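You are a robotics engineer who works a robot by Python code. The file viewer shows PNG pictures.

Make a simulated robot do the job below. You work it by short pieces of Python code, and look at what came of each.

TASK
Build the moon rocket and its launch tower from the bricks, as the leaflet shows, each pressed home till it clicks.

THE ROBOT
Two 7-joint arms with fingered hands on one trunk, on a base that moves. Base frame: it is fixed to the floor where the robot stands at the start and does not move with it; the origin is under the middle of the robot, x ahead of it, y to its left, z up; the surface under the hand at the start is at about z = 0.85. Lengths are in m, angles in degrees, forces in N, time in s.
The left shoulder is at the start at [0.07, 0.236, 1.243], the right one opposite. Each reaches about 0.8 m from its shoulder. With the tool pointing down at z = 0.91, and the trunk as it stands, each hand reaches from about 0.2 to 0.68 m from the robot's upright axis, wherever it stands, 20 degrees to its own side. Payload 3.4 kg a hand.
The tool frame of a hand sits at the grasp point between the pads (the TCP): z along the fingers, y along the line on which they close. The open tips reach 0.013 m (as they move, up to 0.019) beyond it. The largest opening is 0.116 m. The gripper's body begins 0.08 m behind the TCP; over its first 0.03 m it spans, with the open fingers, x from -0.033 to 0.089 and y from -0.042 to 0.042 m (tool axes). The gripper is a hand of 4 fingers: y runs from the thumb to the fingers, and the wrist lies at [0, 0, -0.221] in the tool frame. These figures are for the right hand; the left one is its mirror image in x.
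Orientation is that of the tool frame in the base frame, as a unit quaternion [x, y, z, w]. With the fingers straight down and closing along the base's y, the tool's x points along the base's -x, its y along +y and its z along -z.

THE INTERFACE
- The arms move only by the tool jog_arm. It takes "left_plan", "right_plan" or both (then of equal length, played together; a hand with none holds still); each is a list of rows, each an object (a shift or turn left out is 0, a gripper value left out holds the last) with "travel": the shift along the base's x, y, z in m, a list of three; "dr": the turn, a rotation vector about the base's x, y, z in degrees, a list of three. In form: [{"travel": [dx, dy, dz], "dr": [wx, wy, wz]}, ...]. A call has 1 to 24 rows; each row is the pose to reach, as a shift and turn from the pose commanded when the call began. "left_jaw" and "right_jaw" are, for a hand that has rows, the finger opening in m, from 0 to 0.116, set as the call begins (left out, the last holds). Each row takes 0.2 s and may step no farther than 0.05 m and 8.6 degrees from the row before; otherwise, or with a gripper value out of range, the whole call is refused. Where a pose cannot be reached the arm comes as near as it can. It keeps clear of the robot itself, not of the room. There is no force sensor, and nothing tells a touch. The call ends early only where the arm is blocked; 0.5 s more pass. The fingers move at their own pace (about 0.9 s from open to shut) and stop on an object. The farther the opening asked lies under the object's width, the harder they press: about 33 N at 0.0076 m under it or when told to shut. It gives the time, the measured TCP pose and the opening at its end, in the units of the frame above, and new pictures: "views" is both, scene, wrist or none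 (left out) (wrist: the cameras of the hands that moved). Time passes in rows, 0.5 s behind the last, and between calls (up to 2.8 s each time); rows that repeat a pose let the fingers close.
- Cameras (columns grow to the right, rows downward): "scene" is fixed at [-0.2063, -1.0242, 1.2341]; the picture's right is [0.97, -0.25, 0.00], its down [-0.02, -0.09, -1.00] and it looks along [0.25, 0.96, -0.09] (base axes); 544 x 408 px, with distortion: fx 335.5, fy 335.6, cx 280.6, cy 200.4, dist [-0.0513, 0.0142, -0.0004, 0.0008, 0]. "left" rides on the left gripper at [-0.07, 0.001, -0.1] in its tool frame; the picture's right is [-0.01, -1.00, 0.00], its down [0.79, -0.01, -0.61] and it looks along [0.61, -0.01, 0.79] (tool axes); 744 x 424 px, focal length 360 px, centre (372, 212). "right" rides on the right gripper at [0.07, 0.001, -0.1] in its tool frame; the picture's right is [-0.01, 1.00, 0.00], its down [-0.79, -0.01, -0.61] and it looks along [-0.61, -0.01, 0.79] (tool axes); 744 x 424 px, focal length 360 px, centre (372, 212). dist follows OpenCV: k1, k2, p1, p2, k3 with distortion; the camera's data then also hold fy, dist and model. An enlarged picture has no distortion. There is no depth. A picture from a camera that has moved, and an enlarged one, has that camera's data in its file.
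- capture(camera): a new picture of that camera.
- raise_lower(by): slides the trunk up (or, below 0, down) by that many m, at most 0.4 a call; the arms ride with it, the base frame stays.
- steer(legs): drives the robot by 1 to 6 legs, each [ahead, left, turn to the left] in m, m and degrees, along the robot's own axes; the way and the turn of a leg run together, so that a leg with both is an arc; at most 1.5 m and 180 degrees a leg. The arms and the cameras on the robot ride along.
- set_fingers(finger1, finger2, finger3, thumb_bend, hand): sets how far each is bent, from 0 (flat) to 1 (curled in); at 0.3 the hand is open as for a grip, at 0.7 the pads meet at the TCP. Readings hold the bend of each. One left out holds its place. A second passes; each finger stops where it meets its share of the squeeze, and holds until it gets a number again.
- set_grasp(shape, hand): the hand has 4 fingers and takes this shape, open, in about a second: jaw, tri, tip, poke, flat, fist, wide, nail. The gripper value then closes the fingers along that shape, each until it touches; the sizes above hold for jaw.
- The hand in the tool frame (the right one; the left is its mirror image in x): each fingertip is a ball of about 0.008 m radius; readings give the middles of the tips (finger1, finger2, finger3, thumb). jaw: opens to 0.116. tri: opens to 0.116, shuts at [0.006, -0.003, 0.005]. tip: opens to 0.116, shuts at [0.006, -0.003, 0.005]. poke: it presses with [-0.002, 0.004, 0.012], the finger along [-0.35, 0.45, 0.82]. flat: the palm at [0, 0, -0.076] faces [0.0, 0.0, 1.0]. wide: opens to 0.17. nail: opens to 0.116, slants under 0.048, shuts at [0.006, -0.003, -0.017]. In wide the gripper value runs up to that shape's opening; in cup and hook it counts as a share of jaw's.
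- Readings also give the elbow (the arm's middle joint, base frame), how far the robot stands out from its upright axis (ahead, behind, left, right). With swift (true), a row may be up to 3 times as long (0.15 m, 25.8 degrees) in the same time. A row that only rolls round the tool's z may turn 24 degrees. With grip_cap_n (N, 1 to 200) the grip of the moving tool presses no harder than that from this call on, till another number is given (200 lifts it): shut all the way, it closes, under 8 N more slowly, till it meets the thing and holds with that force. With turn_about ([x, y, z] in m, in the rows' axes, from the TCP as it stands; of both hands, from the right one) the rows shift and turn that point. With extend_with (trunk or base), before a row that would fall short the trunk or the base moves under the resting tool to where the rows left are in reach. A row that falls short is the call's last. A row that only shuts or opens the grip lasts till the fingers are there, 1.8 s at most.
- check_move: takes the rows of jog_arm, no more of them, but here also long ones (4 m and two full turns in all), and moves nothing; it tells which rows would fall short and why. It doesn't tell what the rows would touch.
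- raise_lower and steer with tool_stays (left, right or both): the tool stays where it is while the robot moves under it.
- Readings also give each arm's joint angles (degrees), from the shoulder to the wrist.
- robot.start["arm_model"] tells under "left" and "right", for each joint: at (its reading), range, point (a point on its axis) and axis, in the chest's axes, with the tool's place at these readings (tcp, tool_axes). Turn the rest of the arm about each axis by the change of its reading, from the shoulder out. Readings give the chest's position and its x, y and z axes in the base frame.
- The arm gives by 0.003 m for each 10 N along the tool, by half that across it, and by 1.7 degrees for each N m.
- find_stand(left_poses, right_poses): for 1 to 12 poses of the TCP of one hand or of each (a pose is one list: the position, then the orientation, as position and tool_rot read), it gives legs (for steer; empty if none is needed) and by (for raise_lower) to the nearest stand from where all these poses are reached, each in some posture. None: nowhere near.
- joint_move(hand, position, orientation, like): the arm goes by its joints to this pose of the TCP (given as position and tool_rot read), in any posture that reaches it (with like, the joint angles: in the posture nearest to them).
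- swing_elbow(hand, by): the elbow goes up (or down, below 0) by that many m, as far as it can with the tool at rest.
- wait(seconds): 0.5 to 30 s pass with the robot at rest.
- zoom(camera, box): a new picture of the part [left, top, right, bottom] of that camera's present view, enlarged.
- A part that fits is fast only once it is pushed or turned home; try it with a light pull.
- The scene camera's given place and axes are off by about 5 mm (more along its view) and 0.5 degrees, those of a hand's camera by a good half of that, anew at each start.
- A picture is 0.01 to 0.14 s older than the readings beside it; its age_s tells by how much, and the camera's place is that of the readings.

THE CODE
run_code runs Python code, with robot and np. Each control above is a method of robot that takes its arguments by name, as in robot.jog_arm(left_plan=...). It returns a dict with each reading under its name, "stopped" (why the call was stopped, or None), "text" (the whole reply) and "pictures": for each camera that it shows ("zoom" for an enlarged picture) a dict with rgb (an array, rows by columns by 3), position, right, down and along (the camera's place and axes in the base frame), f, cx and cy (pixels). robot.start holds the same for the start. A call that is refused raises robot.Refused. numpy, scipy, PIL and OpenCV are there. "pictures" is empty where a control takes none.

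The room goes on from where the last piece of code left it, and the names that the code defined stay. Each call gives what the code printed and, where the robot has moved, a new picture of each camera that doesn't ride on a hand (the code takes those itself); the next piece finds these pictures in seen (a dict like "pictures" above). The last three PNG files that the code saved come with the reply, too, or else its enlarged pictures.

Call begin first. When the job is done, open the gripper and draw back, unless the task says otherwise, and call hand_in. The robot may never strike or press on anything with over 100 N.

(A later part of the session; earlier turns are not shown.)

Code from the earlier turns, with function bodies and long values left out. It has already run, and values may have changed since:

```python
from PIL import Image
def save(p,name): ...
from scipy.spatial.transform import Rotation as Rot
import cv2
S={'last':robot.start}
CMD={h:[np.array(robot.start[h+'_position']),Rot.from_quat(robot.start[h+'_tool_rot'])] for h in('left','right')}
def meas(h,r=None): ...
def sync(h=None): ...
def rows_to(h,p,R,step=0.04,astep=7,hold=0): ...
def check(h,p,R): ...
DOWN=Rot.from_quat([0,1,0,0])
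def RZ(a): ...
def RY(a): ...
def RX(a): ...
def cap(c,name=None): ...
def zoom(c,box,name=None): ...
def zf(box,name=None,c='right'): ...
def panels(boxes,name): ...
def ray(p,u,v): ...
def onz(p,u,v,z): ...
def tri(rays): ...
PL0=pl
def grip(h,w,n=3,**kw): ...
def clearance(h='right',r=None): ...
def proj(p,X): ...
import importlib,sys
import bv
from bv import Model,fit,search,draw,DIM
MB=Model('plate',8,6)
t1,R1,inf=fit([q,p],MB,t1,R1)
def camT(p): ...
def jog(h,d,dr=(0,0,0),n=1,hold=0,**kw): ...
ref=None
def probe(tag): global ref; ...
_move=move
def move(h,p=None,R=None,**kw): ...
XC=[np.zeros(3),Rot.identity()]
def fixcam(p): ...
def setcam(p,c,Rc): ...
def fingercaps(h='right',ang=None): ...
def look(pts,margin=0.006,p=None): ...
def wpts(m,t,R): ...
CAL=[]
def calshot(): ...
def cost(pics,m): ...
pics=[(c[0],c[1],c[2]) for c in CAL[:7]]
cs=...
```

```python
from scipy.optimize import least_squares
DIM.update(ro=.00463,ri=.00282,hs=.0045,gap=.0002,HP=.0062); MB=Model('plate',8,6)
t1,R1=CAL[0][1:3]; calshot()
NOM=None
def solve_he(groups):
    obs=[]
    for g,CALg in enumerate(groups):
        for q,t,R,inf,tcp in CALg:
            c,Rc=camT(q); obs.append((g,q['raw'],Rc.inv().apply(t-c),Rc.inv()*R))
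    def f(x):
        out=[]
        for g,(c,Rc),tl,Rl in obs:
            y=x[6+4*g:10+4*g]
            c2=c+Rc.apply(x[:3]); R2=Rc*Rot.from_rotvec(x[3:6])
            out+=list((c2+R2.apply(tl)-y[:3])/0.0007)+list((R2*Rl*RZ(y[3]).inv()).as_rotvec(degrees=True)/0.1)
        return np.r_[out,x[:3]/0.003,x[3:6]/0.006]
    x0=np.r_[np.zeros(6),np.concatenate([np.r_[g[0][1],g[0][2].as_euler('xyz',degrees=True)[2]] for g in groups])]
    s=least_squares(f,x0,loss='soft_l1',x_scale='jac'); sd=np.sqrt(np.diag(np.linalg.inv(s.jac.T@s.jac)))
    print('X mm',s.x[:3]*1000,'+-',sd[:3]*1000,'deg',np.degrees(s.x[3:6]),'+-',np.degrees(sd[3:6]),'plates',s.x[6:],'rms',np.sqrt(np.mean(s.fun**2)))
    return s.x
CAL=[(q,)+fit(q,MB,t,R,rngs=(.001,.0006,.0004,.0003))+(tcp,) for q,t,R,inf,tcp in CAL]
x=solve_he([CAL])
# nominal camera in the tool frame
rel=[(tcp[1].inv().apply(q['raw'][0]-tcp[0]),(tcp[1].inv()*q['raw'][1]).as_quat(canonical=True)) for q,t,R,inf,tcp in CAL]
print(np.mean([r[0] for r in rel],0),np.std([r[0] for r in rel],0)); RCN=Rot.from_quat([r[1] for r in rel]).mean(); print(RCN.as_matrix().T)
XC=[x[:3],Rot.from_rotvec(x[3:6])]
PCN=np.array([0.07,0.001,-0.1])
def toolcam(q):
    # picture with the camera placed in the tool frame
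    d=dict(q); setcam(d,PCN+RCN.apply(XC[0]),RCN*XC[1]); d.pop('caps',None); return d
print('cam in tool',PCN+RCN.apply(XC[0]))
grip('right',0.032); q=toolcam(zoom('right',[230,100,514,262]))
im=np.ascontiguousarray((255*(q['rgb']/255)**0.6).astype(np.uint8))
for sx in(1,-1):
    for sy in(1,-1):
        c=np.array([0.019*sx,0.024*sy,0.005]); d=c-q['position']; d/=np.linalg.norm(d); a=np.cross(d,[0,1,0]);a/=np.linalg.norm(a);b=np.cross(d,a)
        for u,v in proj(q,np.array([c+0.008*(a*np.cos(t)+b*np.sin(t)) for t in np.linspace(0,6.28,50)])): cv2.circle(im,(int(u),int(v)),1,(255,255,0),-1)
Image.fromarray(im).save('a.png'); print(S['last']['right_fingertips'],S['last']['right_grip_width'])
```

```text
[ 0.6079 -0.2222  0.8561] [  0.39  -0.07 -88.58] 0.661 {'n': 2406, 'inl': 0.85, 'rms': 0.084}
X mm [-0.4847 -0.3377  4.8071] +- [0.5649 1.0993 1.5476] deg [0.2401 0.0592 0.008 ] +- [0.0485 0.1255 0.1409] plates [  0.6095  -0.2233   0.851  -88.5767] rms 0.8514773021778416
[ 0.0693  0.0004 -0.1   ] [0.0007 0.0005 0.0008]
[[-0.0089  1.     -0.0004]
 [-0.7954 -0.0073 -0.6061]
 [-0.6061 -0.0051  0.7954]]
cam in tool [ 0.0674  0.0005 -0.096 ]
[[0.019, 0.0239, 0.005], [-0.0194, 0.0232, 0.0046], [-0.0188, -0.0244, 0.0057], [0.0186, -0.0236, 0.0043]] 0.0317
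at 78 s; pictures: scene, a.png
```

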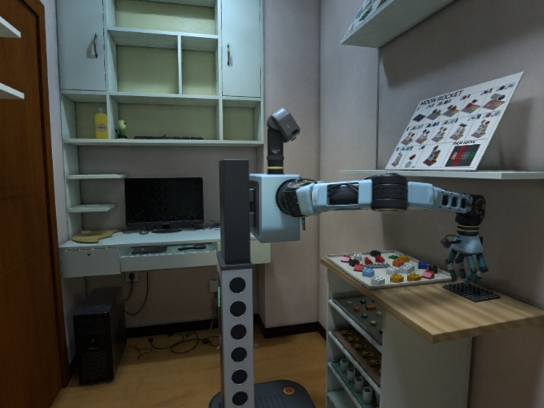

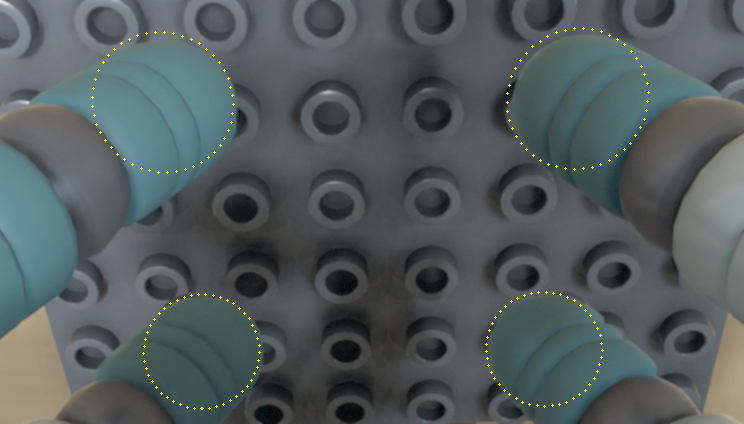

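```python
ZT=0.851
PLATE0=(np.array([0.6095,-0.2233,ZT]),RZ(-88.58))
t1,R1=PLATE0
move('right',(0.608,-0.2233,0.895),RZ(-88.58)*DOWN,jaw=0.112,hold=1)
move('right',(0.608,-0.2233,0.875),step=0.01,hold=1); print(S['last']['right_fingertips'])
def locate(m,t,R,dxy=0.004,dyaw=1,ystep=1,occ=(),free='xyzabc',q=None,margin=0.006,prior=None,step=0.0007):
    q=q or look(wpts(m,t,R),margin)
    t,R,s=search(q,m,t,R,dxy=dxy,dyaw=dyaw,ystep=ystep,occ=occ,step=step)
    t,R,inf=fit(q,m,t,R,rngs=(.0015,.001,.001,.0006,.0004,.0003),occ=occ,free=free,prior=prior); inf['s']=s
    return t,R,inf,q
def intool(q,t,R):
    c,Rc=camT(q); Rt=RCN*XC[1]; return PCN+RCN.apply(XC[0])+Rt.apply(Rc.inv().apply(t-c)),Rt*Rc.inv()*R
def toolpose(q):
    c,Rc=camT(q); Rt=Rc*(RCN*XC[1]).inv(); return c-Rt.apply(PCN+RCN.apply(XC[0])),Rt
def eul(R): return R.as_euler('xyz',degrees=True).round(2)
t,R,inf,q=locate(MB,t1,R1); print(t,eul(R),inf,'plate - tcp',(t-toolpose(q)[0])*1000); draw(q,[(MB,t,R)],'a.png')
zoom('scene',[420,240,520,315],'b.png');
```

```text
right at [ 0.6082 -0.2231  0.8945] err mm [ 0.2  0.2 -0.5] rot err [-0.24  0.08 -0.12] grip 0.1133 elbow [0.3058, -0.2431, 1.1722] t 80.7
right at [ 0.6075 -0.2226  0.8745] err mm [-0.5  0.7 -0.5] rot err [-0.08  0.08 -0.12] grip 0.1133 elbow [0.3109, -0.2469, 1.1591] t 81.6
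[[0.0188, 0.0647, 0.005], [-0.0188, 0.0645, 0.005], [-0.0193, -0.0641, 0.0043], [0.0191, -0.0631, 0.0051]]
[ 0.61   -0.2232  0.8516] [  0.09   0.2  -88.53] {'n': 2008, 'inl': 0.73, 'rms': 0.091, 's': 0.693} plate - tcp [  1.8859   0.3712 -23.9409]
at 82 s; pictures: scene, a.png, b.png
```

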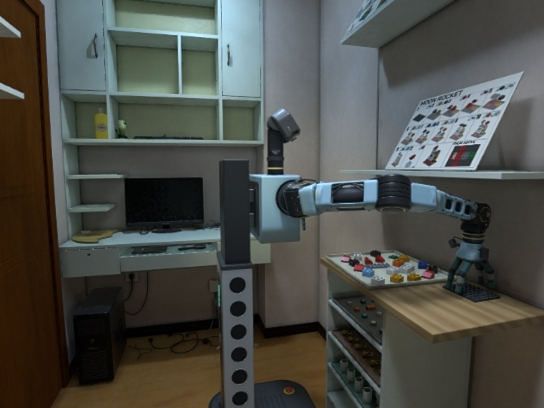

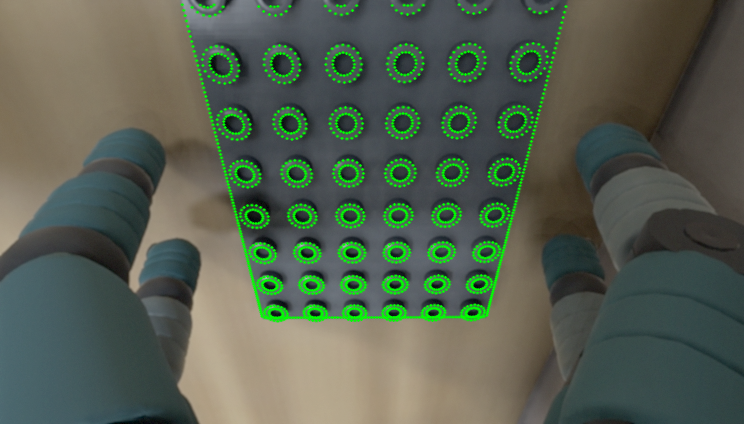

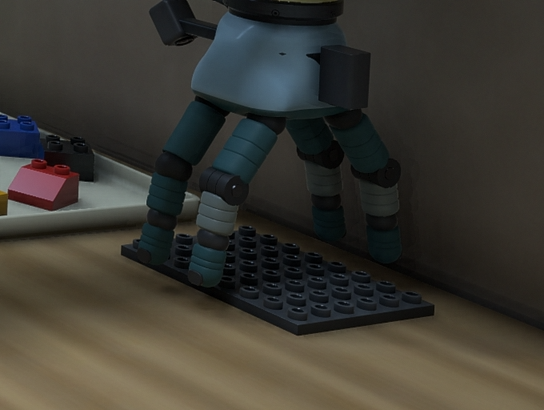

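```python
jog('right',[0.0019,0.0003,-0.009],n=2,hold=1)
t,R,inf,q=locate(MB,t1,R1); print(t,eul(R),inf,'plate - tcp',(t-toolpose(q)[0])*1000)
r=grip('right',0.085,n=5,grip_cap_n=8); print(r['right_grip_width'],r['right_fingertips'])
t,R,inf,q=locate(MB,t1,R1); print(t,eul(R),inf,'plate - tcp',(t-toolpose(q)[0])*1000)
r=jog('right',[-0.004,0,0],n=2,hold=1); print(r['right_position'],r['right_grip_width'],r['right_fingertips'])
t,R,inf,q=locate(MB,t1-[0.002,0,0],R1); print(t,eul(R),inf,'plate - tcp',(t-toolpose(q)[0])*1000)
draw(q,[(MB,t,R)],'a.png'); zoom('scene',[420,240,520,315],'b.png');
```

```text
[ 0.6093 -0.2237  0.851 ] [ -0.01   0.08 -88.61] {'n': 2047, 'inl': 0.71, 'rms': 0.094, 's': 0.728} plate - tcp [ -0.7006   0.181  -15.1266]
0.0851 [[0.019, 0.0502, 0.004], [-0.0193, 0.0487, 0.0043], [-0.0186, -0.0493, 0.0051], [0.018, -0.0499, 0.0046]]
[ 0.6099 -0.2239  0.8507] [ -0.04   0.15 -88.63] {'n': 1922, 'inl': 0.69, 'rms': 0.095, 's': 0.743} plate - tcp [  0.6292  -0.1112 -16.9054]
[0.6068, -0.223, 0.8678] 0.0828 [[0.0193, 0.0511, 0.005], [-0.0196, 0.0501, 0.0036], [-0.0198, -0.0485, 0.0046], [0.0185, -0.05, 0.0036]]
[ 0.6094 -0.2222  0.8521] [  0.05   0.06 -88.26] {'n': 1926, 'inl': 0.69, 'rms': 0.094, 's': 0.648} plate - tcp [  1.713   -0.2892 -16.4626]
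at 86 s; pictures: scene, a.png, b.png
```

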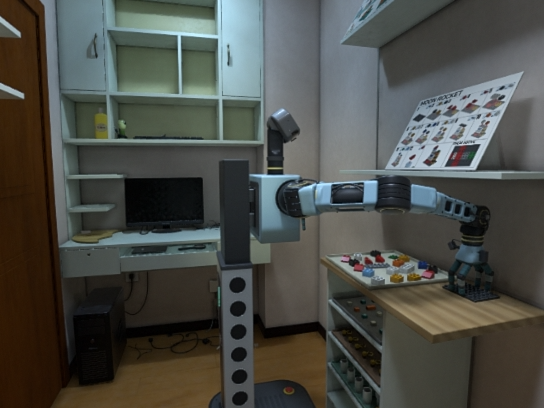

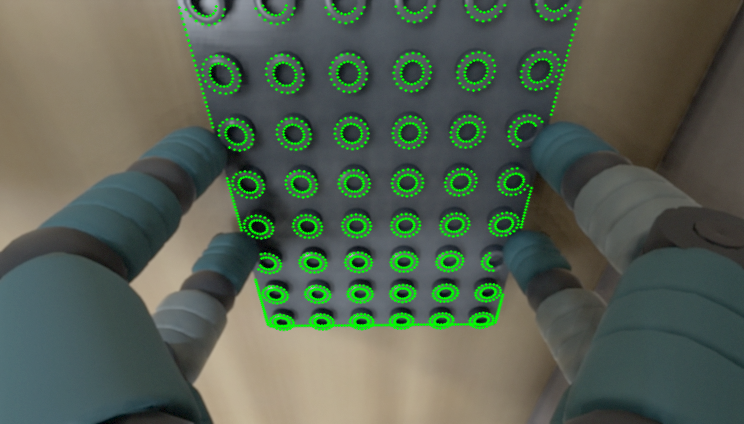

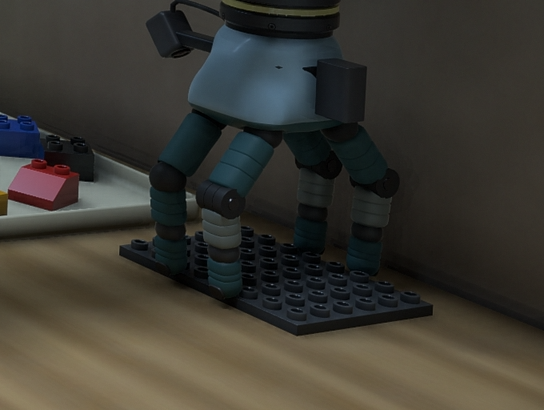

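```python
r=jog('right',[-0.006,0,0.001],n=3,hold=1); print(r['right_position'],r['right_grip_width'],r['right_fingertips'])
t,R,inf,q=locate(MB,t1-[0.005,0,0],R1,dxy=0.006); print(t,eul(R),inf,'plate - tcp',(t-toolpose(q)[0])*1000)
draw(q,[(MB,t,R)],'a.png'); zoom('scene',[420,240,520,315],'b.png');
```

```text
[0.5998, -0.2214, 0.8681] 0.084 [[0.0193, 0.0511, 0.005], [-0.0191, 0.0505, 0.006], [-0.0186, -0.0512, 0.0053], [0.0185, -0.05, 0.0036]]
[ 0.602  -0.2236  0.8508] [  0.09   0.12 -88.22] {'n': 1940, 'inl': 0.7, 'rms': 0.098, 's': 0.733} plate - tcp [  2.1948  -0.2285 -16.8416]
at 87 s; pictures: scene, a.png, b.png
```

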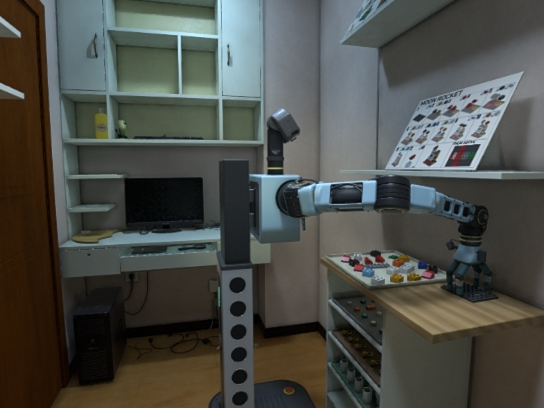

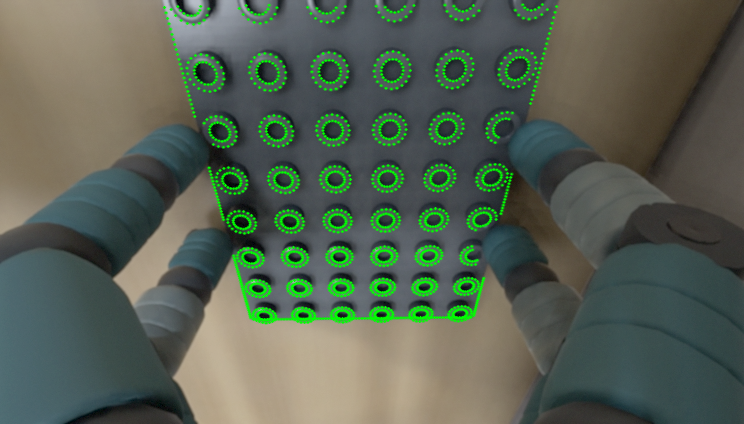

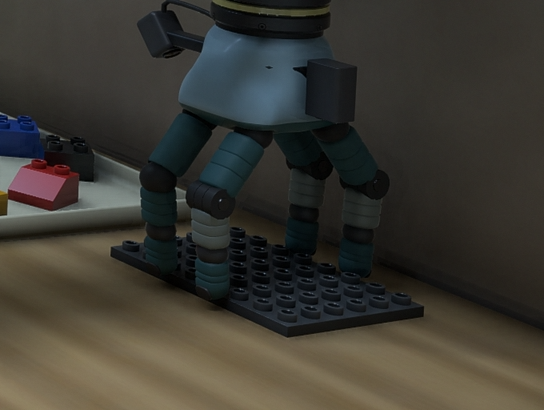

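```python
r=jog('right',[-0.05,-0.005,0],n=10,hold=1); print(r['right_position'],r['right_grip_width'])
t,R,inf,q=locate(MB,t+[-0.05,-0.005,0],R,dxy=0.005,dyaw=2); print(t,eul(R),inf,'plate - tcp',(t-toolpose(q)[0])*1000)
if inf['inl']>0.5 and np.linalg.norm((t-toolpose(q)[0])[:2])<0.005:
    d=np.array([0.405,-0.245,0])-[t[0],t[1],0]
    r=jog('right',d,dr=[0,0,-90-eul(R)[2]],n=22,hold=1); print(r['right_position'],r['right_grip_width'])
    t,R,inf,q=locate(MB,t+d,RZ(-90),dxy=0.005,dyaw=3); print(t,eul(R),inf,'plate - tcp',(t-toolpose(q)[0])*1000)
draw(q,[(MB,t,R)],'a.png'); print(r['right_joint angles'])
```

```text
[0.5507, -0.2278, 0.8678] 0.0838
[ 0.5504 -0.2291  0.851 ] [ -0.01   0.03 -87.68] {'n': 1948, 'inl': 0.7, 'rms': 0.1, 's': 0.685} plate - tcp [  1.1121  -0.6098 -16.9013]
[0.4047, -0.2442, 0.8686] 0.0851
[ 0.4048 -0.2451  0.8507] [  0.04  -0.03 -90.15] {'n': 1939, 'inl': 0.7, 'rms': 0.101, 's': 0.696} plate - tcp [  1.3013  -0.5016 -16.9791]
[114.0, 98.8, -119.6, 118.0, 83.9, -86.4, 21.1]
at 95 s; pictures: scene, a.png
```

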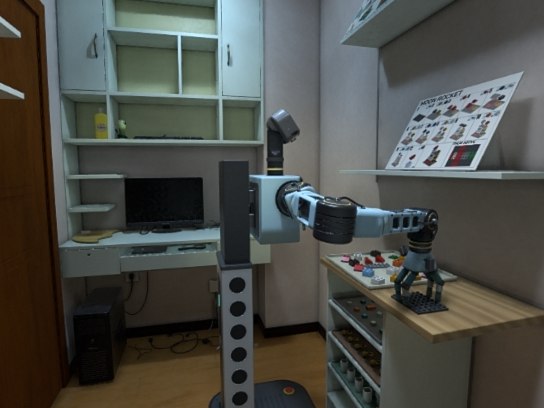

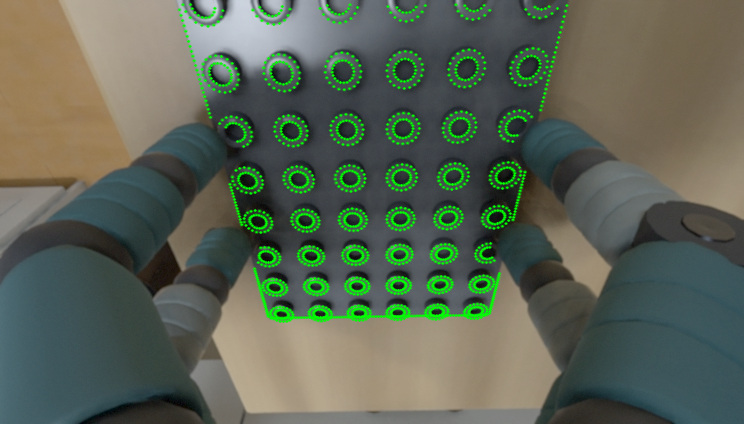

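```python
jog('right',[0,0,0.0015]); grip('right',0.112,grip_cap_n=200)
move('right',(0.40,-0.245,0.90),hold=1)
t1,R1=t.copy(),RZ(eul(R)[2])
CAL1=CAL; CAL=[]
calshot()
for pos,R_ in [((0.405,-0.24,0.92),RZ(-90)*RY(30)*DOWN),((0.405,-0.22,0.91),RZ(-90)*RY(-15)*DOWN),((0.42,-0.25,0.92),RY(-30)*RZ(-90)*DOWN),((0.42,-0.25,0.92),RY(-25)*RZ(-150)*DOWN),((0.42,-0.25,0.91),RZ(-180)*DOWN),((0.40,-0.235,0.91),RZ(-120)*DOWN),((0.39,-0.24,0.91),RZ(-45)*DOWN),((0.38,-0.245,0.91),DOWN),((0.39,-0.25,0.92),RY(20)*DOWN),((0.40,-0.26,0.91),RZ(60)*DOWN),((0.405,-0.26,0.92),RZ(90)*RY(-15)*DOWN)]:
    rr=robot.check_move(right_plan=rows_to('right',np.array(pos),R_,0.08,15))
    if 'every row' not in rr['text']: print('skip',rr['text'][:200]); continue
    move('right',pos,R_,hold=1,verbose=False); print(clearance(),S['last']['right_joint angles']); calshot()
x=solve_he([CAL1,CAL]); XC=[x[:3],Rot.from_rotvec(x[3:6])]; print('cam in tool',PCN+RCN.apply(XC[0]))
```

```text
right at [ 0.4002 -0.2457  0.9006] err mm [ 0.2 -0.7  0.6] rot err [-0.16  0.16 -0.07] grip 0.1127 elbow [0.1037, -0.3186, 1.1128] t 98.1
[ 0.4037 -0.2452  0.8513] [  0.01   0.12 -90.17] 0.685 {'n': 1947, 'inl': 0.74, 'rms': 0.095}
0.079 [116.2, 101.1, -115.2, 100.1, 115.0, -91.1, 0.9]
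[ 0.4048 -0.2447  0.8502] [  0.25   0.03 -90.07] 0.671 {'n': 2290, 'inl': 0.69, 'rms': 0.102}
0.071 [108.7, 90.7, -109.8, 127.5, 77.0, -98.0, 36.2]
[ 0.406  -0.2447  0.8521] [  0.02  -0.   -90.18] 0.618 {'n': 2209, 'inl': 0.63, 'rms': 0.095}
0.155 [117.5, 123.3, -113.6, 134.5, 72.2, -70.9, 13.8]
[ 0.4052 -0.2455  0.8502] [ -0.01  -0.01 -90.27] 0.698 {'n': 1657, 'inl': 0.71, 'rms': 0.097}
0.134 [123.5, 119.7, -117.5, 131.9, 72.9, -78.3, 75.0]
[ 0.4037 -0.2461  0.8504] [  0.06   0.1  -90.23] 0.694 {'n': 2113, 'inl': 0.72, 'rms': 0.099}
0.054 [121.2, 95.6, -120.1, 114.1, 87.8, -92.3, 109.0]
[ 0.4053 -0.2452  0.8496] [ -0.27  -0.53 -90.  ] 0.651 {'n': 2406, 'inl': 0.32, 'rms': 0.107}
0.071 [116.7, 99.3, -114.1, 120.7, 87.3, -94.2, 52.4]
[ 0.4054 -0.2462  0.8513] [ -0.02   0.15 -90.11] 0.667 {'n': 2078, 'inl': 0.64, 'rms': 0.095}
0.078 [118.4, 102.4, -114.8, 122.1, 86.6, -95.5, -24.0]
[ 0.4052 -0.2443  0.851 ] [ -0.09  -0.01 -90.23] 0.672 {'n': 2269, 'inl': 0.69, 'rms': 0.104}
0.086 [118.6, 105.0, -114.6, 123.0, 86.0, -96.4, -70.8]
[ 0.4035 -0.2445  0.8516] [  0.07   0.04 -90.19] 0.619 {'n': 2406, 'inl': 0.83, 'rms': 0.088}
0.035 [114.7, 85.3, -116.4, 104.1, 98.0, -106.7, -70.9]
[ 0.4048 -0.2452  0.8508] [ -0.02  -0.05 -90.15] 0.661 {'n': 2184, 'inl': 0.79, 'rms': 0.098}
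0.068 [122.3, 101.1, -118.8, 116.7, 86.2, -95.4, -133.0]
[ 0.4045 -0.2462  0.8511] [  0.22  -0.15 -90.28] 0.704 {'n': 2191, 'inl': 0.62, 'rms': 0.101}
0.063 [127.8, 102.3, -122.0, 106.5, 99.4, -95.1, -172.6]
[ 0.405  -0.2465  0.8501] [  0.17  -0.05 -90.26] 0.693 {'n': 1944, 'inl': 0.64, 'rms': 0.097}
X mm [-0.639  -0.6017  5.5163] +- [0.2974 0.578  0.7851] deg [0.2205 0.0302 0.0684] +- [0.0298 0.0722 0.0873] plates [  0.6096  -0.2235   0.8504 -88.6409   0.4048  -0.2454   0.8501 -90.2494] rms 1.0497547097029527
cam in tool [ 0.0671  0.0003 -0.0952]
at 120 s; pictures: scene, 227_zoom.png, 231_zoom.png, 235_zoom.png
```

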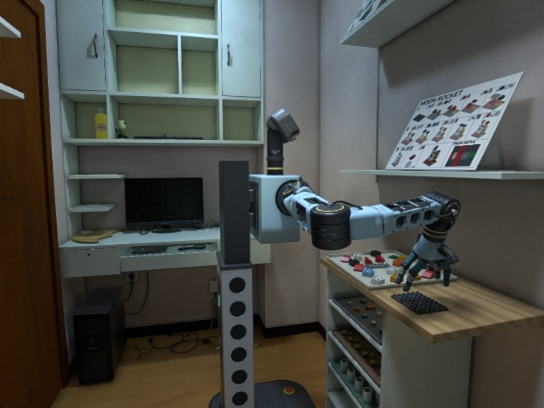

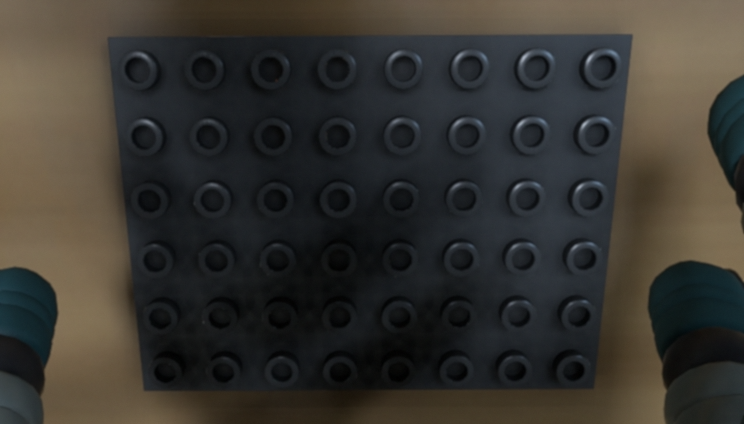

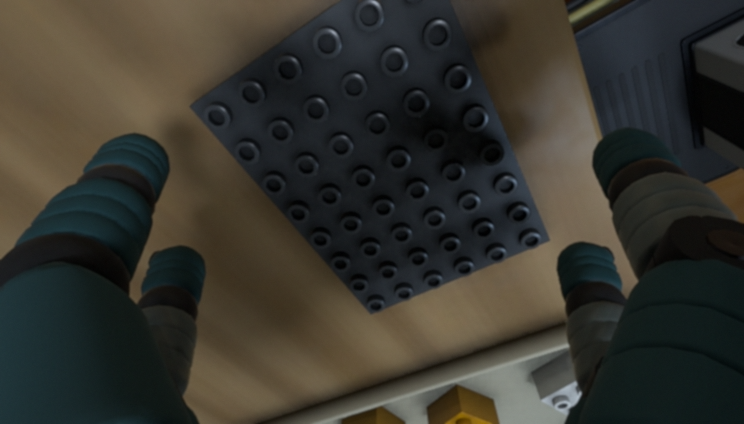

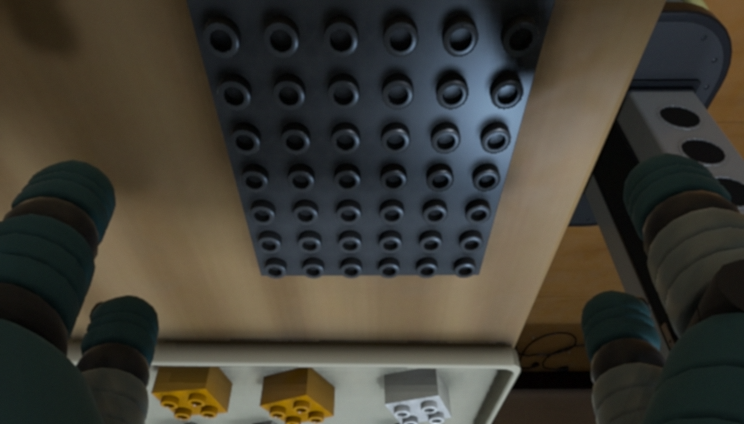

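```python
ZT=0.850; ZTR=0.853
BASE=[np.array([0.4048,-0.2454,ZT]),RZ(-90.25)]
M22=Model('brick',2,2); M24=Model('brick',4,2); MS=Model('slope',2,2); M26=Model('plate',6,2); MG=Model('plate',2,2)
L={'blackA':(190,132,M22),'green':(260,69,MG),'yellowA':(322,45,M22),'blue':(455,38,M22),'blackB':(525,36,M22),'red1':(577,105,MS),'orange':(387,124,M22),'white24':(474,138,M24),'red2':(293,170,MS),'red3':(302,243,MS),'gray26':(374,232,M26),'whiteA':(488,226,M22),'whiteB':(221,260,M22),'yellowB':(602,195,M22),'yellowC':(585,268,M22),'red4':(238,334,MS),'blackC':(316,331,M22),'red5':(396,345,MS),'lblue':(479,346,M22)}
TR={}
for k,(u,v,m) in L.items():
    t=onz(PL0,u,v,ZTR+m.h); t[2]=ZTR
    rng=360 if m is MS else (90 if m.nx==m.ny else 180)
    best=max((search(PL0,m,t,RZ(a),dxy=0.004,dyaw=12,ystep=3,step=0.001) for a in range(0,rng,30)),key=lambda z:z[2])
    t,R,inf=fit(PL0,m,best[0],best[1],free='xyc',rngs=(.002,.0015,.001,.001))
    TR[k]=[m,t,R]; print(k,t,eul(R)[2],best[2],inf)
im=draw(PL0,[tuple(v) for v in TR.values()],gain=False); Image.fromarray(im).resize((1488,848)).save('a.png')
move('right',(0.40,-0.22,0.95),RZ(30)*DOWN,hold=1)
move('right',(0.39,-0.09,0.93),DOWN,hold=1)
p=fixcam(cap('right')); draw(p,[tuple(v) for v in TR.values()],'b.png');
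```

```text
blackA [0.5547 0.2361 0.853 ] 12.28 0.775 {'n': 364, 'inl': 0.49, 'rms': 0.093}
green [0.6101 0.1843 0.853 ] 23.38 0.743 {'n': 331, 'inl': 0.58, 'rms': 0.09}
yellowA [0.6251 0.1319 0.853 ] -9.95 0.778 {'n': 364, 'inl': 0.37, 'rms': 0.107}
blue [0.6326 0.0272 0.853 ] 57.6 0.721 {'n': 280, 'inl': 0.56, 'rms': 0.099}
blackB [ 0.6333 -0.0273  0.853 ] 56.98 0.762 {'n': 275, 'inl': 0.45, 'rms': 0.1}
red1 [ 0.5784 -0.0724  0.853 ] -158.23 0.621 {'n': 234, 'inl': 0.4, 'rms': 0.112}
orange [0.5626 0.0803 0.853 ] 14.28 0.658 {'n': 280, 'inl': 0.49, 'rms': 0.094}
white24 [0.552  0.0114 0.853 ] 31.36 0.665 {'n': 563, 'inl': 0.38, 'rms': 0.104}
red2 [0.5268 0.1528 0.853 ] -48.75 0.732 {'n': 236, 'inl': 0.44, 'rms': 0.101}
red3 [0.4695 0.1451 0.853 ] -22.08 0.775 {'n': 292, 'inl': 0.48, 'rms': 0.101}
gray26 [0.4777 0.0906 0.853 ] -8.17 0.522 {'n': 611, 'inl': 0.35, 'rms': 0.101}
whiteA [0.4841 0.0002 0.853 ] 22.88 0.637 {'n': 364, 'inl': 0.38, 'rms': 0.094}
whiteB [0.4562 0.2099 0.853 ] 62.46 0.568 {'n': 364, 'inl': 0.35, 'rms': 0.109}
yellowB [ 0.5093 -0.0892  0.853 ] 8.98 0.743 {'n': 275, 'inl': 0.5, 'rms': 0.106}
yellowC [ 0.4494 -0.0781  0.853 ] 25.85 0.527 {'n': 364, 'inl': 0.39, 'rms': 0.098}
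red4 [0.3947 0.1964 0.853 ] -136.8 0.727 {'n': 194, 'inl': 0.48, 'rms': 0.109}
blackC [0.4006 0.1352 0.853 ] 2.23 0.748 {'n': 364, 'inl': 0.42, 'rms': 0.109}
red5 [0.3876 0.0716 0.853 ] -132.97 0.74 {'n': 306, 'inl': 0.37, 'rms': 0.114}
lblue [0.3915 0.0084 0.853 ] 35.22 0.692 {'n': 280, 'inl': 0.32, 'rms': 0.093}
right at [ 0.4009 -0.2201  0.9511] err mm [ 0.9 -0.1  1.1] rot err [ 0.    0.   -0.09] grip 0.1127 elbow [0.1185, -0.3201, 1.1197] t 122.2
right at [ 0.3921 -0.0902  0.9299] err mm [ 2.1 -0.2 -0.1] rot err [ 0.23 -0.23  0.11] grip 0.1127 elbow [0.1844, -0.3138, 1.1585] t 124.0
at 124 s; pictures: scene, a.png, b.png
```

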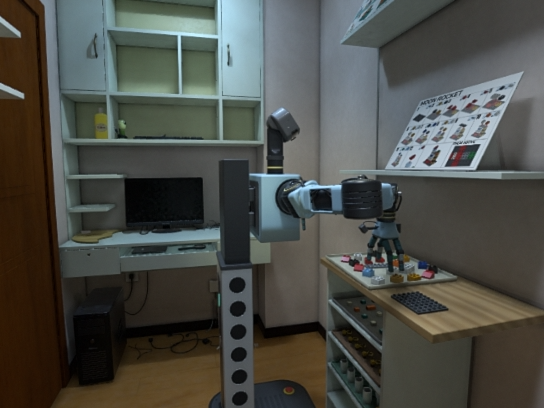

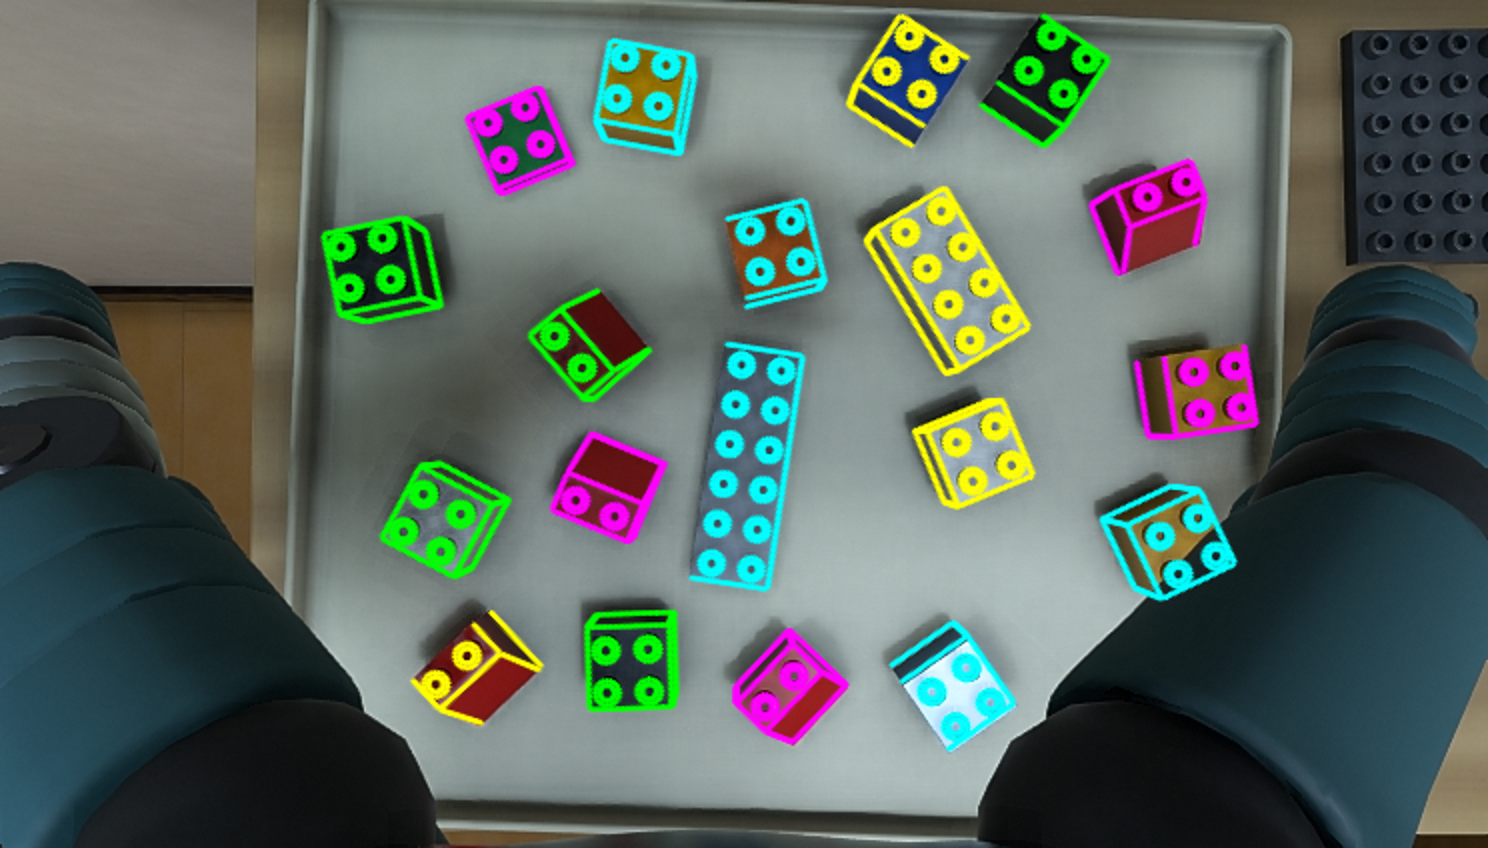

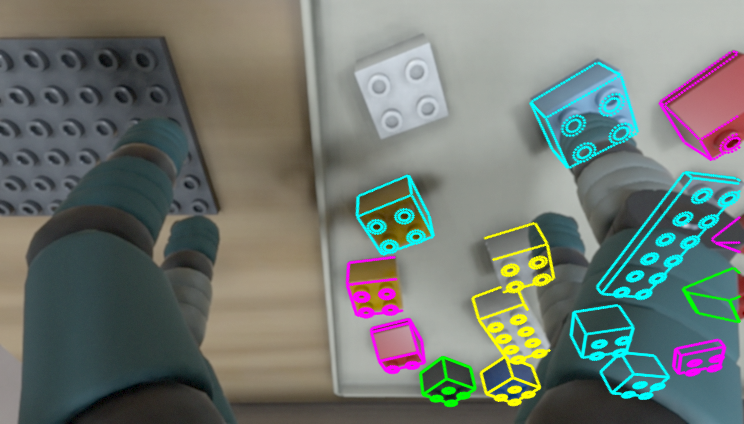

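```python
t=onz(p,402,92,ZTR+0.0192); t[2]=ZTR
t,R,inf,q=locate(M22,t,RZ(15),dxy=0.005,dyaw=12,ystep=2); print(t,eul(R),inf); TR['whiteC']=[M22,t,RZ(eul(R)[2])]
ims=[draw(q,[(M22,t,R)])]
t,R,inf,q2=locate(*TR['yellowC'],dxy=0.005,dyaw=6,ystep=2); print(t,eul(R),inf); ims.append(draw(q2,[(M22,t,R)]))
pics=[(q2,t,R)]
for v in [.0186,.0189,.0192,.0195,.0198]:
    DIM['H']=v; print(v,cost(pics,Model('brick',2,2)))
DIM['H']=.0192
move('right',(0.385,0.06,0.92),RZ(20)*DOWN,hold=1); print(S['last']['right_joint angles'])
t,R,inf,q=locate(*TR['red5'],dxy=0.005,dyaw=6,ystep=2); print(t,eul(R),inf); ims.append(draw(q,[(MS,t,R)])); qs=(q,t,R)
t,R,inf,q=locate(*TR['gray26'],dxy=0.005,dyaw=6,ystep=2); print(t,eul(R),inf); ims.append(draw(q,[(M26,t,R)]))
Image.fromarray(np.vstack([np.hstack(ims[:2]),np.hstack(ims[2:])])).save('a.png')
```

```text
[ 0.3763 -0.0773  0.8539] [-0.02 -0.26 20.43] {'n': 301, 'inl': 0.95, 'rms': 0.084, 's': 0.696}
[ 0.4479 -0.0779  0.8529] [ 0.17 -0.02 25.84] {'n': 354, 'inl': 0.8, 'rms': 0.077, 's': 0.754}
0.0186 0.7028320132482463
0.0189 0.6939835339007991
0.0192 0.6450116479048698
0.0195 0.635162693466638
0.0198 0.6414811248581536
right at [0.3853 0.0612 0.9216] err mm [0.3 1.2 1.6] rot err [-0.15  0.21  0.04] grip 0.1127 elbow [0.3091, -0.2262, 1.2171] t 125.7
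[117.2, 45.7, -114.4, 132.4, 101.3, -74.5, -29.0]
[0.3876 0.0717 0.8546] [  -0.42    0.48 -132.92] {'n': 264, 'inl': 0.66, 'rms': 0.072, 's': 0.718}
[0.4787 0.0909 0.8529] [ 0.46 -0.42 -8.57] {'n': 796, 'inl': 0.88, 'rms': 0.087, 's': 0.697}
at 126 s; pictures: scene, a.png
```

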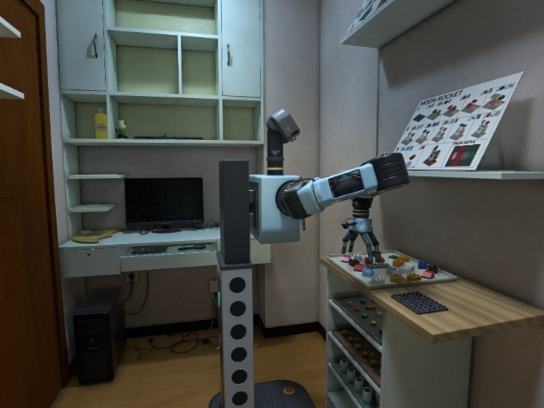

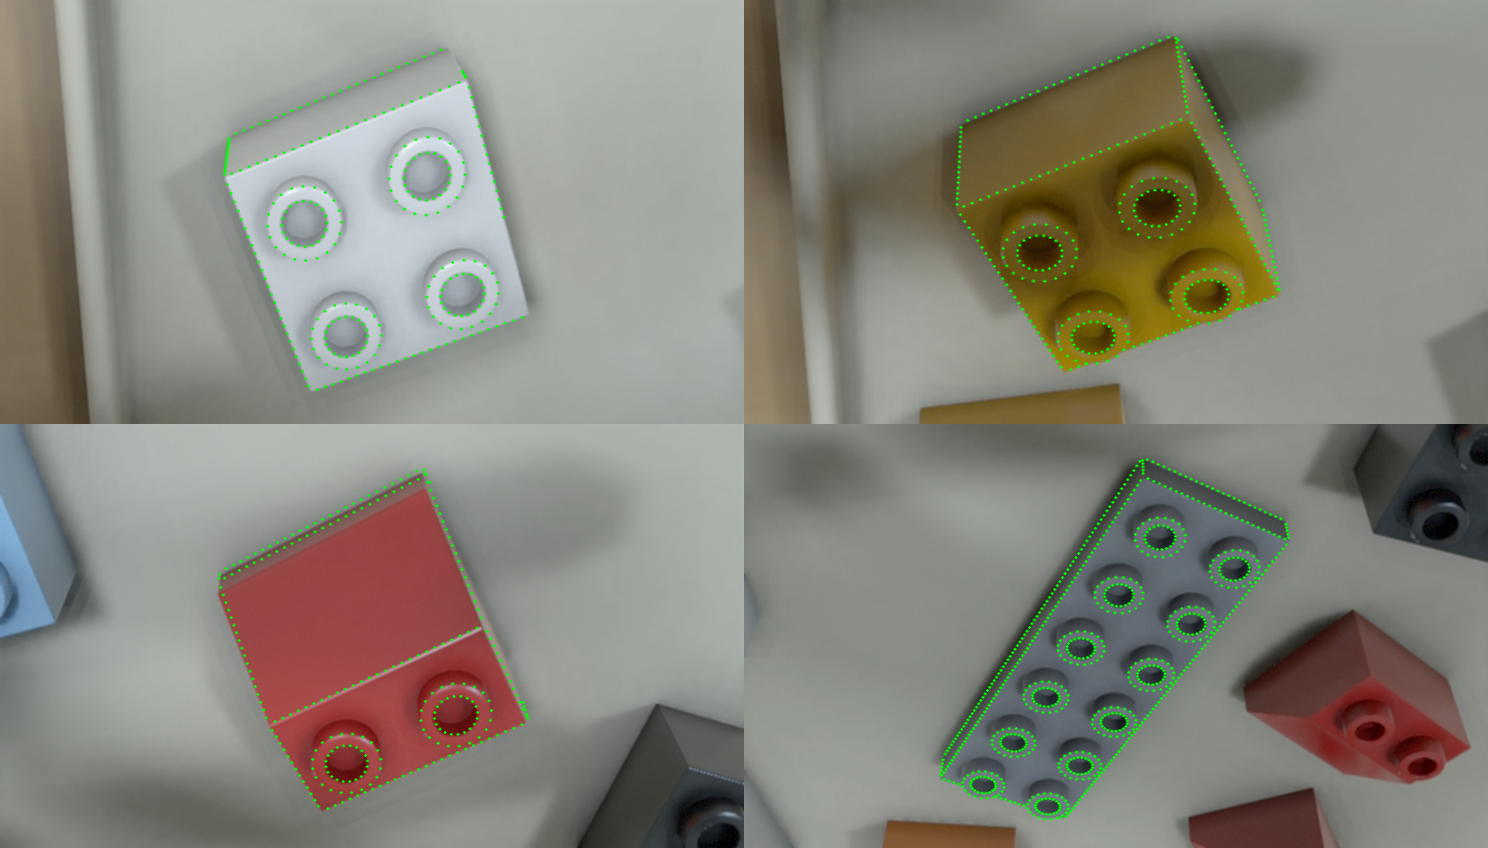

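```python
tq=locate(*TR['red3'],dxy=0.004,dyaw=4,ystep=2); tg=locate(*TR['gray26'],dxy=0.004,dyaw=4,ystep=2)
for v in [.005,.0054,.0058,.0062,.0066,.007]:
    DIM['lip']=v; print('lip',v,cost([qs,(tq[3],tq[0],tq[1])],Model('slope',2,2)))
for v in [.0056,.0058,.006,.0062,.0064,.0066]:
    DIM['HP']=v; print('HP',v,cost([(tg[3],tg[0],tg[1])],Model('plate',6,2)))
r=robot.swing_elbow(hand='right',by=-0.08); S['last']=r; print(r['text'][:80],r['right_elbow'],r['right_joint angles'],r['right_position'])
RIM=(0.338,0.658,-0.128,0.268)
print([onz(PL0,u,v,0.864).round(3) for u,v in[(158,5),(645,15),(143,290),(300,410)]])
def finger_pts(w,xs,zc):
    P=[]
    for x in xs:
        for s in(1,-1):
            for k in np.linspace(0,0.03,7): P.append((x,s*(w/2+0.008+0.47*k),zc+k,0.008+0.08*k))
    return np.array(P)
def pick_clear(name,yaw,w=0.042,off=0.0,zc=0.014,xs=(0.019,-0.019)):
    m,t,R=TR[name]; F=finger_pts(w,np.array(xs)+off,zc); W=RZ(yaw).apply(F[:,:3]*[-1,1,1])+t; best=(1,'')
    for k,(m2,t2,R2) in TR.items():
        if k==name: continue
        l=R2.inv().apply(W-t2); d=np.linalg.norm(np.maximum(np.c_[abs(l[:,0])-m2.a,abs(l[:,1])-m2.b,l[:,2]-m2.h-0.003],0),axis=1)-F[:,3]
        best=min(best,(d.min(),k))
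    e=np.min([W[:,0]-RIM[0],RIM[1]-W[:,0],W[:,1]-RIM[2],RIM[3]-W[:,1]],0)-0.003
    best=min(best,((np.hypot(np.maximum(e,0),np.maximum(W[:,2]-0.866,0))-F[:,3]).min(),'rim'))
    return round(best[0]*1000,1),best[1]
for k,(m,t,R) in TR.items():
    y=eul(R)[2]
    if m is MS: print(k,round(y),[pick_clear(k,y,off=o) for o in(0.022,-0.016)])
    else: print(k,[(round(y+a),pick_clear(k,y+a)) for a in((0,-90) if m.nx==m.ny else (0,))])
```

```text
lip 0.005 0.6111164091406882
lip 0.0054 0.612061326276895
lip 0.0058 0.6158129237911538
lip 0.0062 0.6496772927619638
lip 0.0066 0.7287976737008504
lip 0.007 0.762647701325093
HP 0.0056 0.70176099995163
HP 0.0058 0.7114084244212154
HP 0.006 0.6992246066773038
HP 0.0062 0.6749353252143082
HP 0.0064 0.6528470079121205
HP 0.0066 0.640777691931211
time_s: 126.9
left_position: [0.31, 0.5878, 0.9385]
left_tool_rot: [0.002, 1.0,  [0.3176, -0.2375, 1.1394] [91.6, 49.7, -89.8, 132.5, 91.7, -90.2, -27.2] [0.3857, 0.0608, 0.9214]
[array([0.659, 0.264, 0.864]), array([ 0.655, -0.126,  0.864]), array([0.431, 0.273, 0.864]), array([0.337, 0.148, 0.864])]
blackA [(12, (np.float64(-7.0), 'rim')), (-78, (np.float64(-3.7), 'rim'))]
green [(23, (np.float64(-3.1), 'yellowA')), (-67, (np.float64(2.1), 'rim'))]
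yellowA [(-10, (np.float64(-2.0), 'green')), (-100, (np.float64(-7.0), 'rim'))]
blue [(58, (np.float64(-7.0), 'rim')), (-32, (np.float64(-8.4), 'blackB'))]
blackB [(57, (np.float64(-7.0), 'rim')), (-33, (np.float64(-8.4), 'blue'))]
red1 -158 [(np.float64(-2.0), 'blackB'), (np.float64(3.7), 'rim')]
orange [(14, (np.float64(1.8), 'white24')), (-76, (np.float64(-2.0), 'gray26'))]
white24 [(31, (np.float64(2.2), 'orange'))]
red2 -49 [(np.float64(-6.7), 'red3'), (np.float64(1.3), 'gray26')]
red3 -22 [(np.float64(-5.9), 'blackC'), (np.float64(-8.4), 'red2')]
gray26 [(-8, (np.float64(-4.8), 'red3'))]
whiteA [(23, (np.float64(9.5), 'white24')), (-67, (np.float64(-6.4), 'white24'))]
whiteB [(62, (np.float64(0.6), 'red4')), (-28, (np.float64(-2.1), 'red3'))]
yellowB [(9, (np.float64(-3.7), 'rim')), (-81, (np.float64(-2.1), 'yellowC'))]
yellowC [(26, (np.float64(3.6), 'rim')), (-64, (np.float64(-4.5), 'yellowB'))]
red4 -137 [(np.float64(-8.4), 'whiteB'), (np.float64(-8.4), 'blackC')]
blackC [(2, (np.float64(-0.7), 'red5')), (-88, (np.float64(-1.1), 'gray26'))]
red5 -133 [(np.float64(-8.4), 'blackC'), (np.float64(-8.2), 'lblue')]
lblue [(35, (np.float64(-5.7), 'red5')), (-55, (np.float64(6.7), 'rim'))]
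whiteC [(20, (np.float64(-0.4), 'rim')), (-70, (np.float64(-5.6), 'rim'))]
at 127 s; pictures: scene, 252_zoom.png, 254_zoom.png
```

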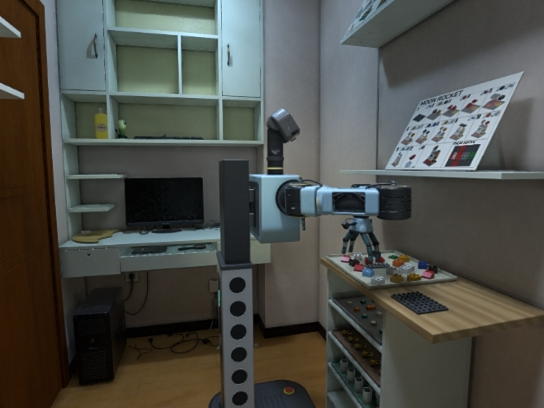

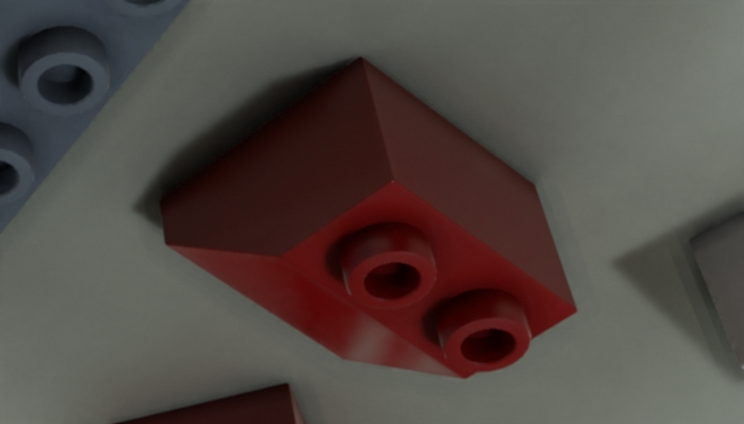

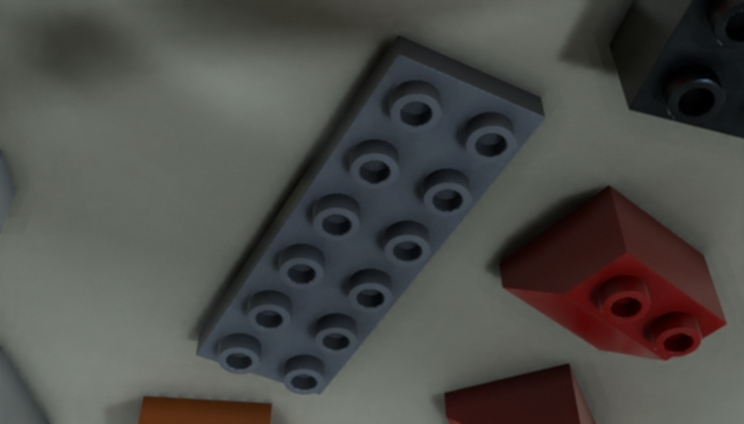

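```python
src=open('bv.py').read()
src=src.replace("DIM=dict(P=0.016,gap=0.0001,H=0.0192,HP=0.0064,ro=0.0047,ri=0.00285,hs=0.0045,lip=0.0035)","DIM=dict(P=0.016,gap=0.0002,H=0.0192,HP=0.0064,ro=0.00463,ri=0.00282,hs=0.0045,lip=0.0072)")
src=src.replace("[np.array(v) for v in(X,T,N1,N2,K,ID)]\n","[np.array(v) for v in(X,T,N1,N2,K,ID)]\n        s.X[s.K==3,2]+=0.0004\n")
src+='''
class Asm:
    def __init__(s,parts):
        s.parts=parts; A=[]
        for i,(m,t,R) in enumerate(parts):
            k=(m.K!=3)|(i==0); X=R.apply(m.X)+t
            for j,(m2,t2,R2) in enumerate(parts):
                if j!=i:
                    l=R2.inv().apply(X-t2); k&=~np.all([l@n<c-3e-4 for n,c in m2.planes],0)
            A.append((X[k],R.apply(m.T[k]),R.apply(m.N1[k].astype(float)),R.apply(m.N2[k].astype(float)),m.K[k],np.full(k.sum(),i)))
        s.X,s.T,s.N1,s.N2,s.K,s.ID=[np.concatenate(v) for v in zip(*A)]
    def hits(s,o,Xl,eps=3e-4,studs=True):
        hit=np.zeros(len(Xl),bool)
        for i,(m,t,R) in enumerate(s.parts):
            cov=any(abs(t2[2]-t[2]-m.h)<1e-4 and np.linalg.norm((t2-t)[:2])<1e-3 and m2.nx>=m.nx for m2,t2,R2 in s.parts)
            hit|=m.hits(R.inv().apply(o-t),R.inv().apply(Xl-t),eps,studs and not cov)
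        return hit
'''
open('bv.py','w').write(src); importlib.reload(bv)
from bv import Model,fit,search,draw,DIM,Asm
cs=[]
for v in [.0068,.007,.0072,.0074,.0076,.0078]:
    DIM['lip']=v; cs.append((cost([qs,(tq[3],tq[0],tq[1])],Model('slope',2,2)),v))
print(cs); DIM['lip']=max(cs)[1]
new={id(M22):Model('brick',2,2),id(M24):Model('brick',4,2),id(MS):Model('slope',2,2),id(M26):Model('plate',6,2),id(MG):Model('plate',2,2)}
for k in TR: TR[k][0]=new[id(TR[k][0])]
M22,M24,MS,M26,MG=[new[id(m)] for m in(M22,M24,MS,M26,MG)]; MB=Model('plate',8,6)
def yawof(R): return eul(R)[2]
def tyaw(R): return eul(R*DOWN.inv())[2]
def wrap(a,per=360): return (a+per/2)%per-per/2
YAW=[20.0]
def goto(p,yaw=None,tilt=None,jaw=None,step=0.035,**kw):
    # vertical hand (tilt about its own closing axis); yaw is unwrapped
    yaw=YAW[0] if yaw is None else yaw; tilt=TILT[0] if tilt is None else tilt
    p0=CMD['right'][0].copy(); y0=YAW[0]; t0=TILT[0]; n=int(abs(yaw-y0)//100)+1
    for i in range(1,n+1):
        r=move('right',p0+(np.array(p)-p0)*i/n,RZ(y0+(yaw-y0)*i/n)*RY(t0+(tilt-t0)*i/n)*DOWN,jaw=jaw,step=step,verbose=False,hold=1 if i==n else 0,**kw)
    YAW[0]=yaw; TILT[0]=tilt
    e=r['right_elbow']
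    if e[2]>1.16 and e[0]>0.27 and p[2]<0.95:
        S['last']=robot.swing_elbow(hand='right',by=round(1.135-e[2],3))
    c=clearance()
    if c<0.012: print('LOW CLEARANCE',c,S['last']['right_elbow'])
    return r
TILT=[0.0]
def nudge(d,dyaw=0.0,n=None):
    n=n or max(1,int(np.ceil(np.linalg.norm(d)/0.008)),int(abs(dyaw)/4)+1); YAW[0]+=dyaw
    return jog('right',d,dr=[0,0,dyaw],n=n,hold=1)
def align_pick(name,yaw,xo,zc,up,tol=0.0004,its=4,first=False):
    # xo: the brick's middle lies xo from the TCP towards the camera side
    m=TR[name][0]
    for i in range(its):
        occ=[tuple(v) for k,v in TR.items() if k!=name and np.linalg.norm(v[1]-TR[name][1])<0.08]
        t,R,inf,q=locate(*TR[name],dxy=0.005 if first and i==0 else 0.003,dyaw=4 if first and i==0 else 1,ystep=2 if first and i==0 else 1,occ=occ,prior=[1,1,1,.002,.002,1])
        if inf['inl']<0.45: draw(q,[(m,t,R)],'a.png'); raise RuntimeError('poor fit %s'%inf)
        TR[name][1:]=[np.array([t[0],t[1],0.5*(t[2]+ZTR)]),RZ(yawof(R))]
        tp,tR=toolpose(q); yw=yaw+wrap(yawof(R)-yaw,90); dy=wrap(yw-tyaw(tR))
        Rt=RZ(yw)*RY(TILT[0])*DOWN
        want=t+[0,0,zc+up]-Rt.apply([xo,0,0.005])
        d=want-tp; print(' pick',name,'d mm',(d*1000).round(2),'dyaw',round(dy,2),inf)
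        if np.linalg.norm(d[:2])<tol and abs(d[2])<1.5*tol and abs(dy)<0.5: break
        if i<its-1 or its==1: nudge(d,dy)
    return q,t,R
def approach(name,yaw,xo=0.0,zc=0.014,w=0.038,hover=0.024):
    m,t,R=TR[name]; Rt=RZ(yaw)*RY(TILT[0])*DOWN; p=t+[0,0,zc+hover]-Rt.apply([xo,0,0.005])
    goto([p[0],p[1],max(0.912,p[2])],yaw,jaw=w); goto(p)
    return align_pick(name,yaw,xo,zc,hover,tol=0.0006,its=3,first=True)
sync('right')
q,t,R=approach('blackC',2.2,w=0.037); ims=[draw(q,[(M22,t,R)])]
nudge([0,0,-0.024]); q,t,R=align_pick('blackC',2.2,0,0.014,0); ims.append(draw(q,[(M22,t,R)]))
Image.fromarray(np.vstack(ims)).save('a.png'); cap('right','b.png'); print(S['last']['right_fingertips'],S['last']['right_elbow'])
```

```text
Traceback (most recent call last):
  File "code31", line 22, in <module>
    open('bv.py','w').write(src); importlib.reload(bv)
                                  ~~~~~~~~~~~~~~~~^^^^
ImportError: module bv not in sys.modules
at 127 s; pictures: none, as the robot has not moved
```

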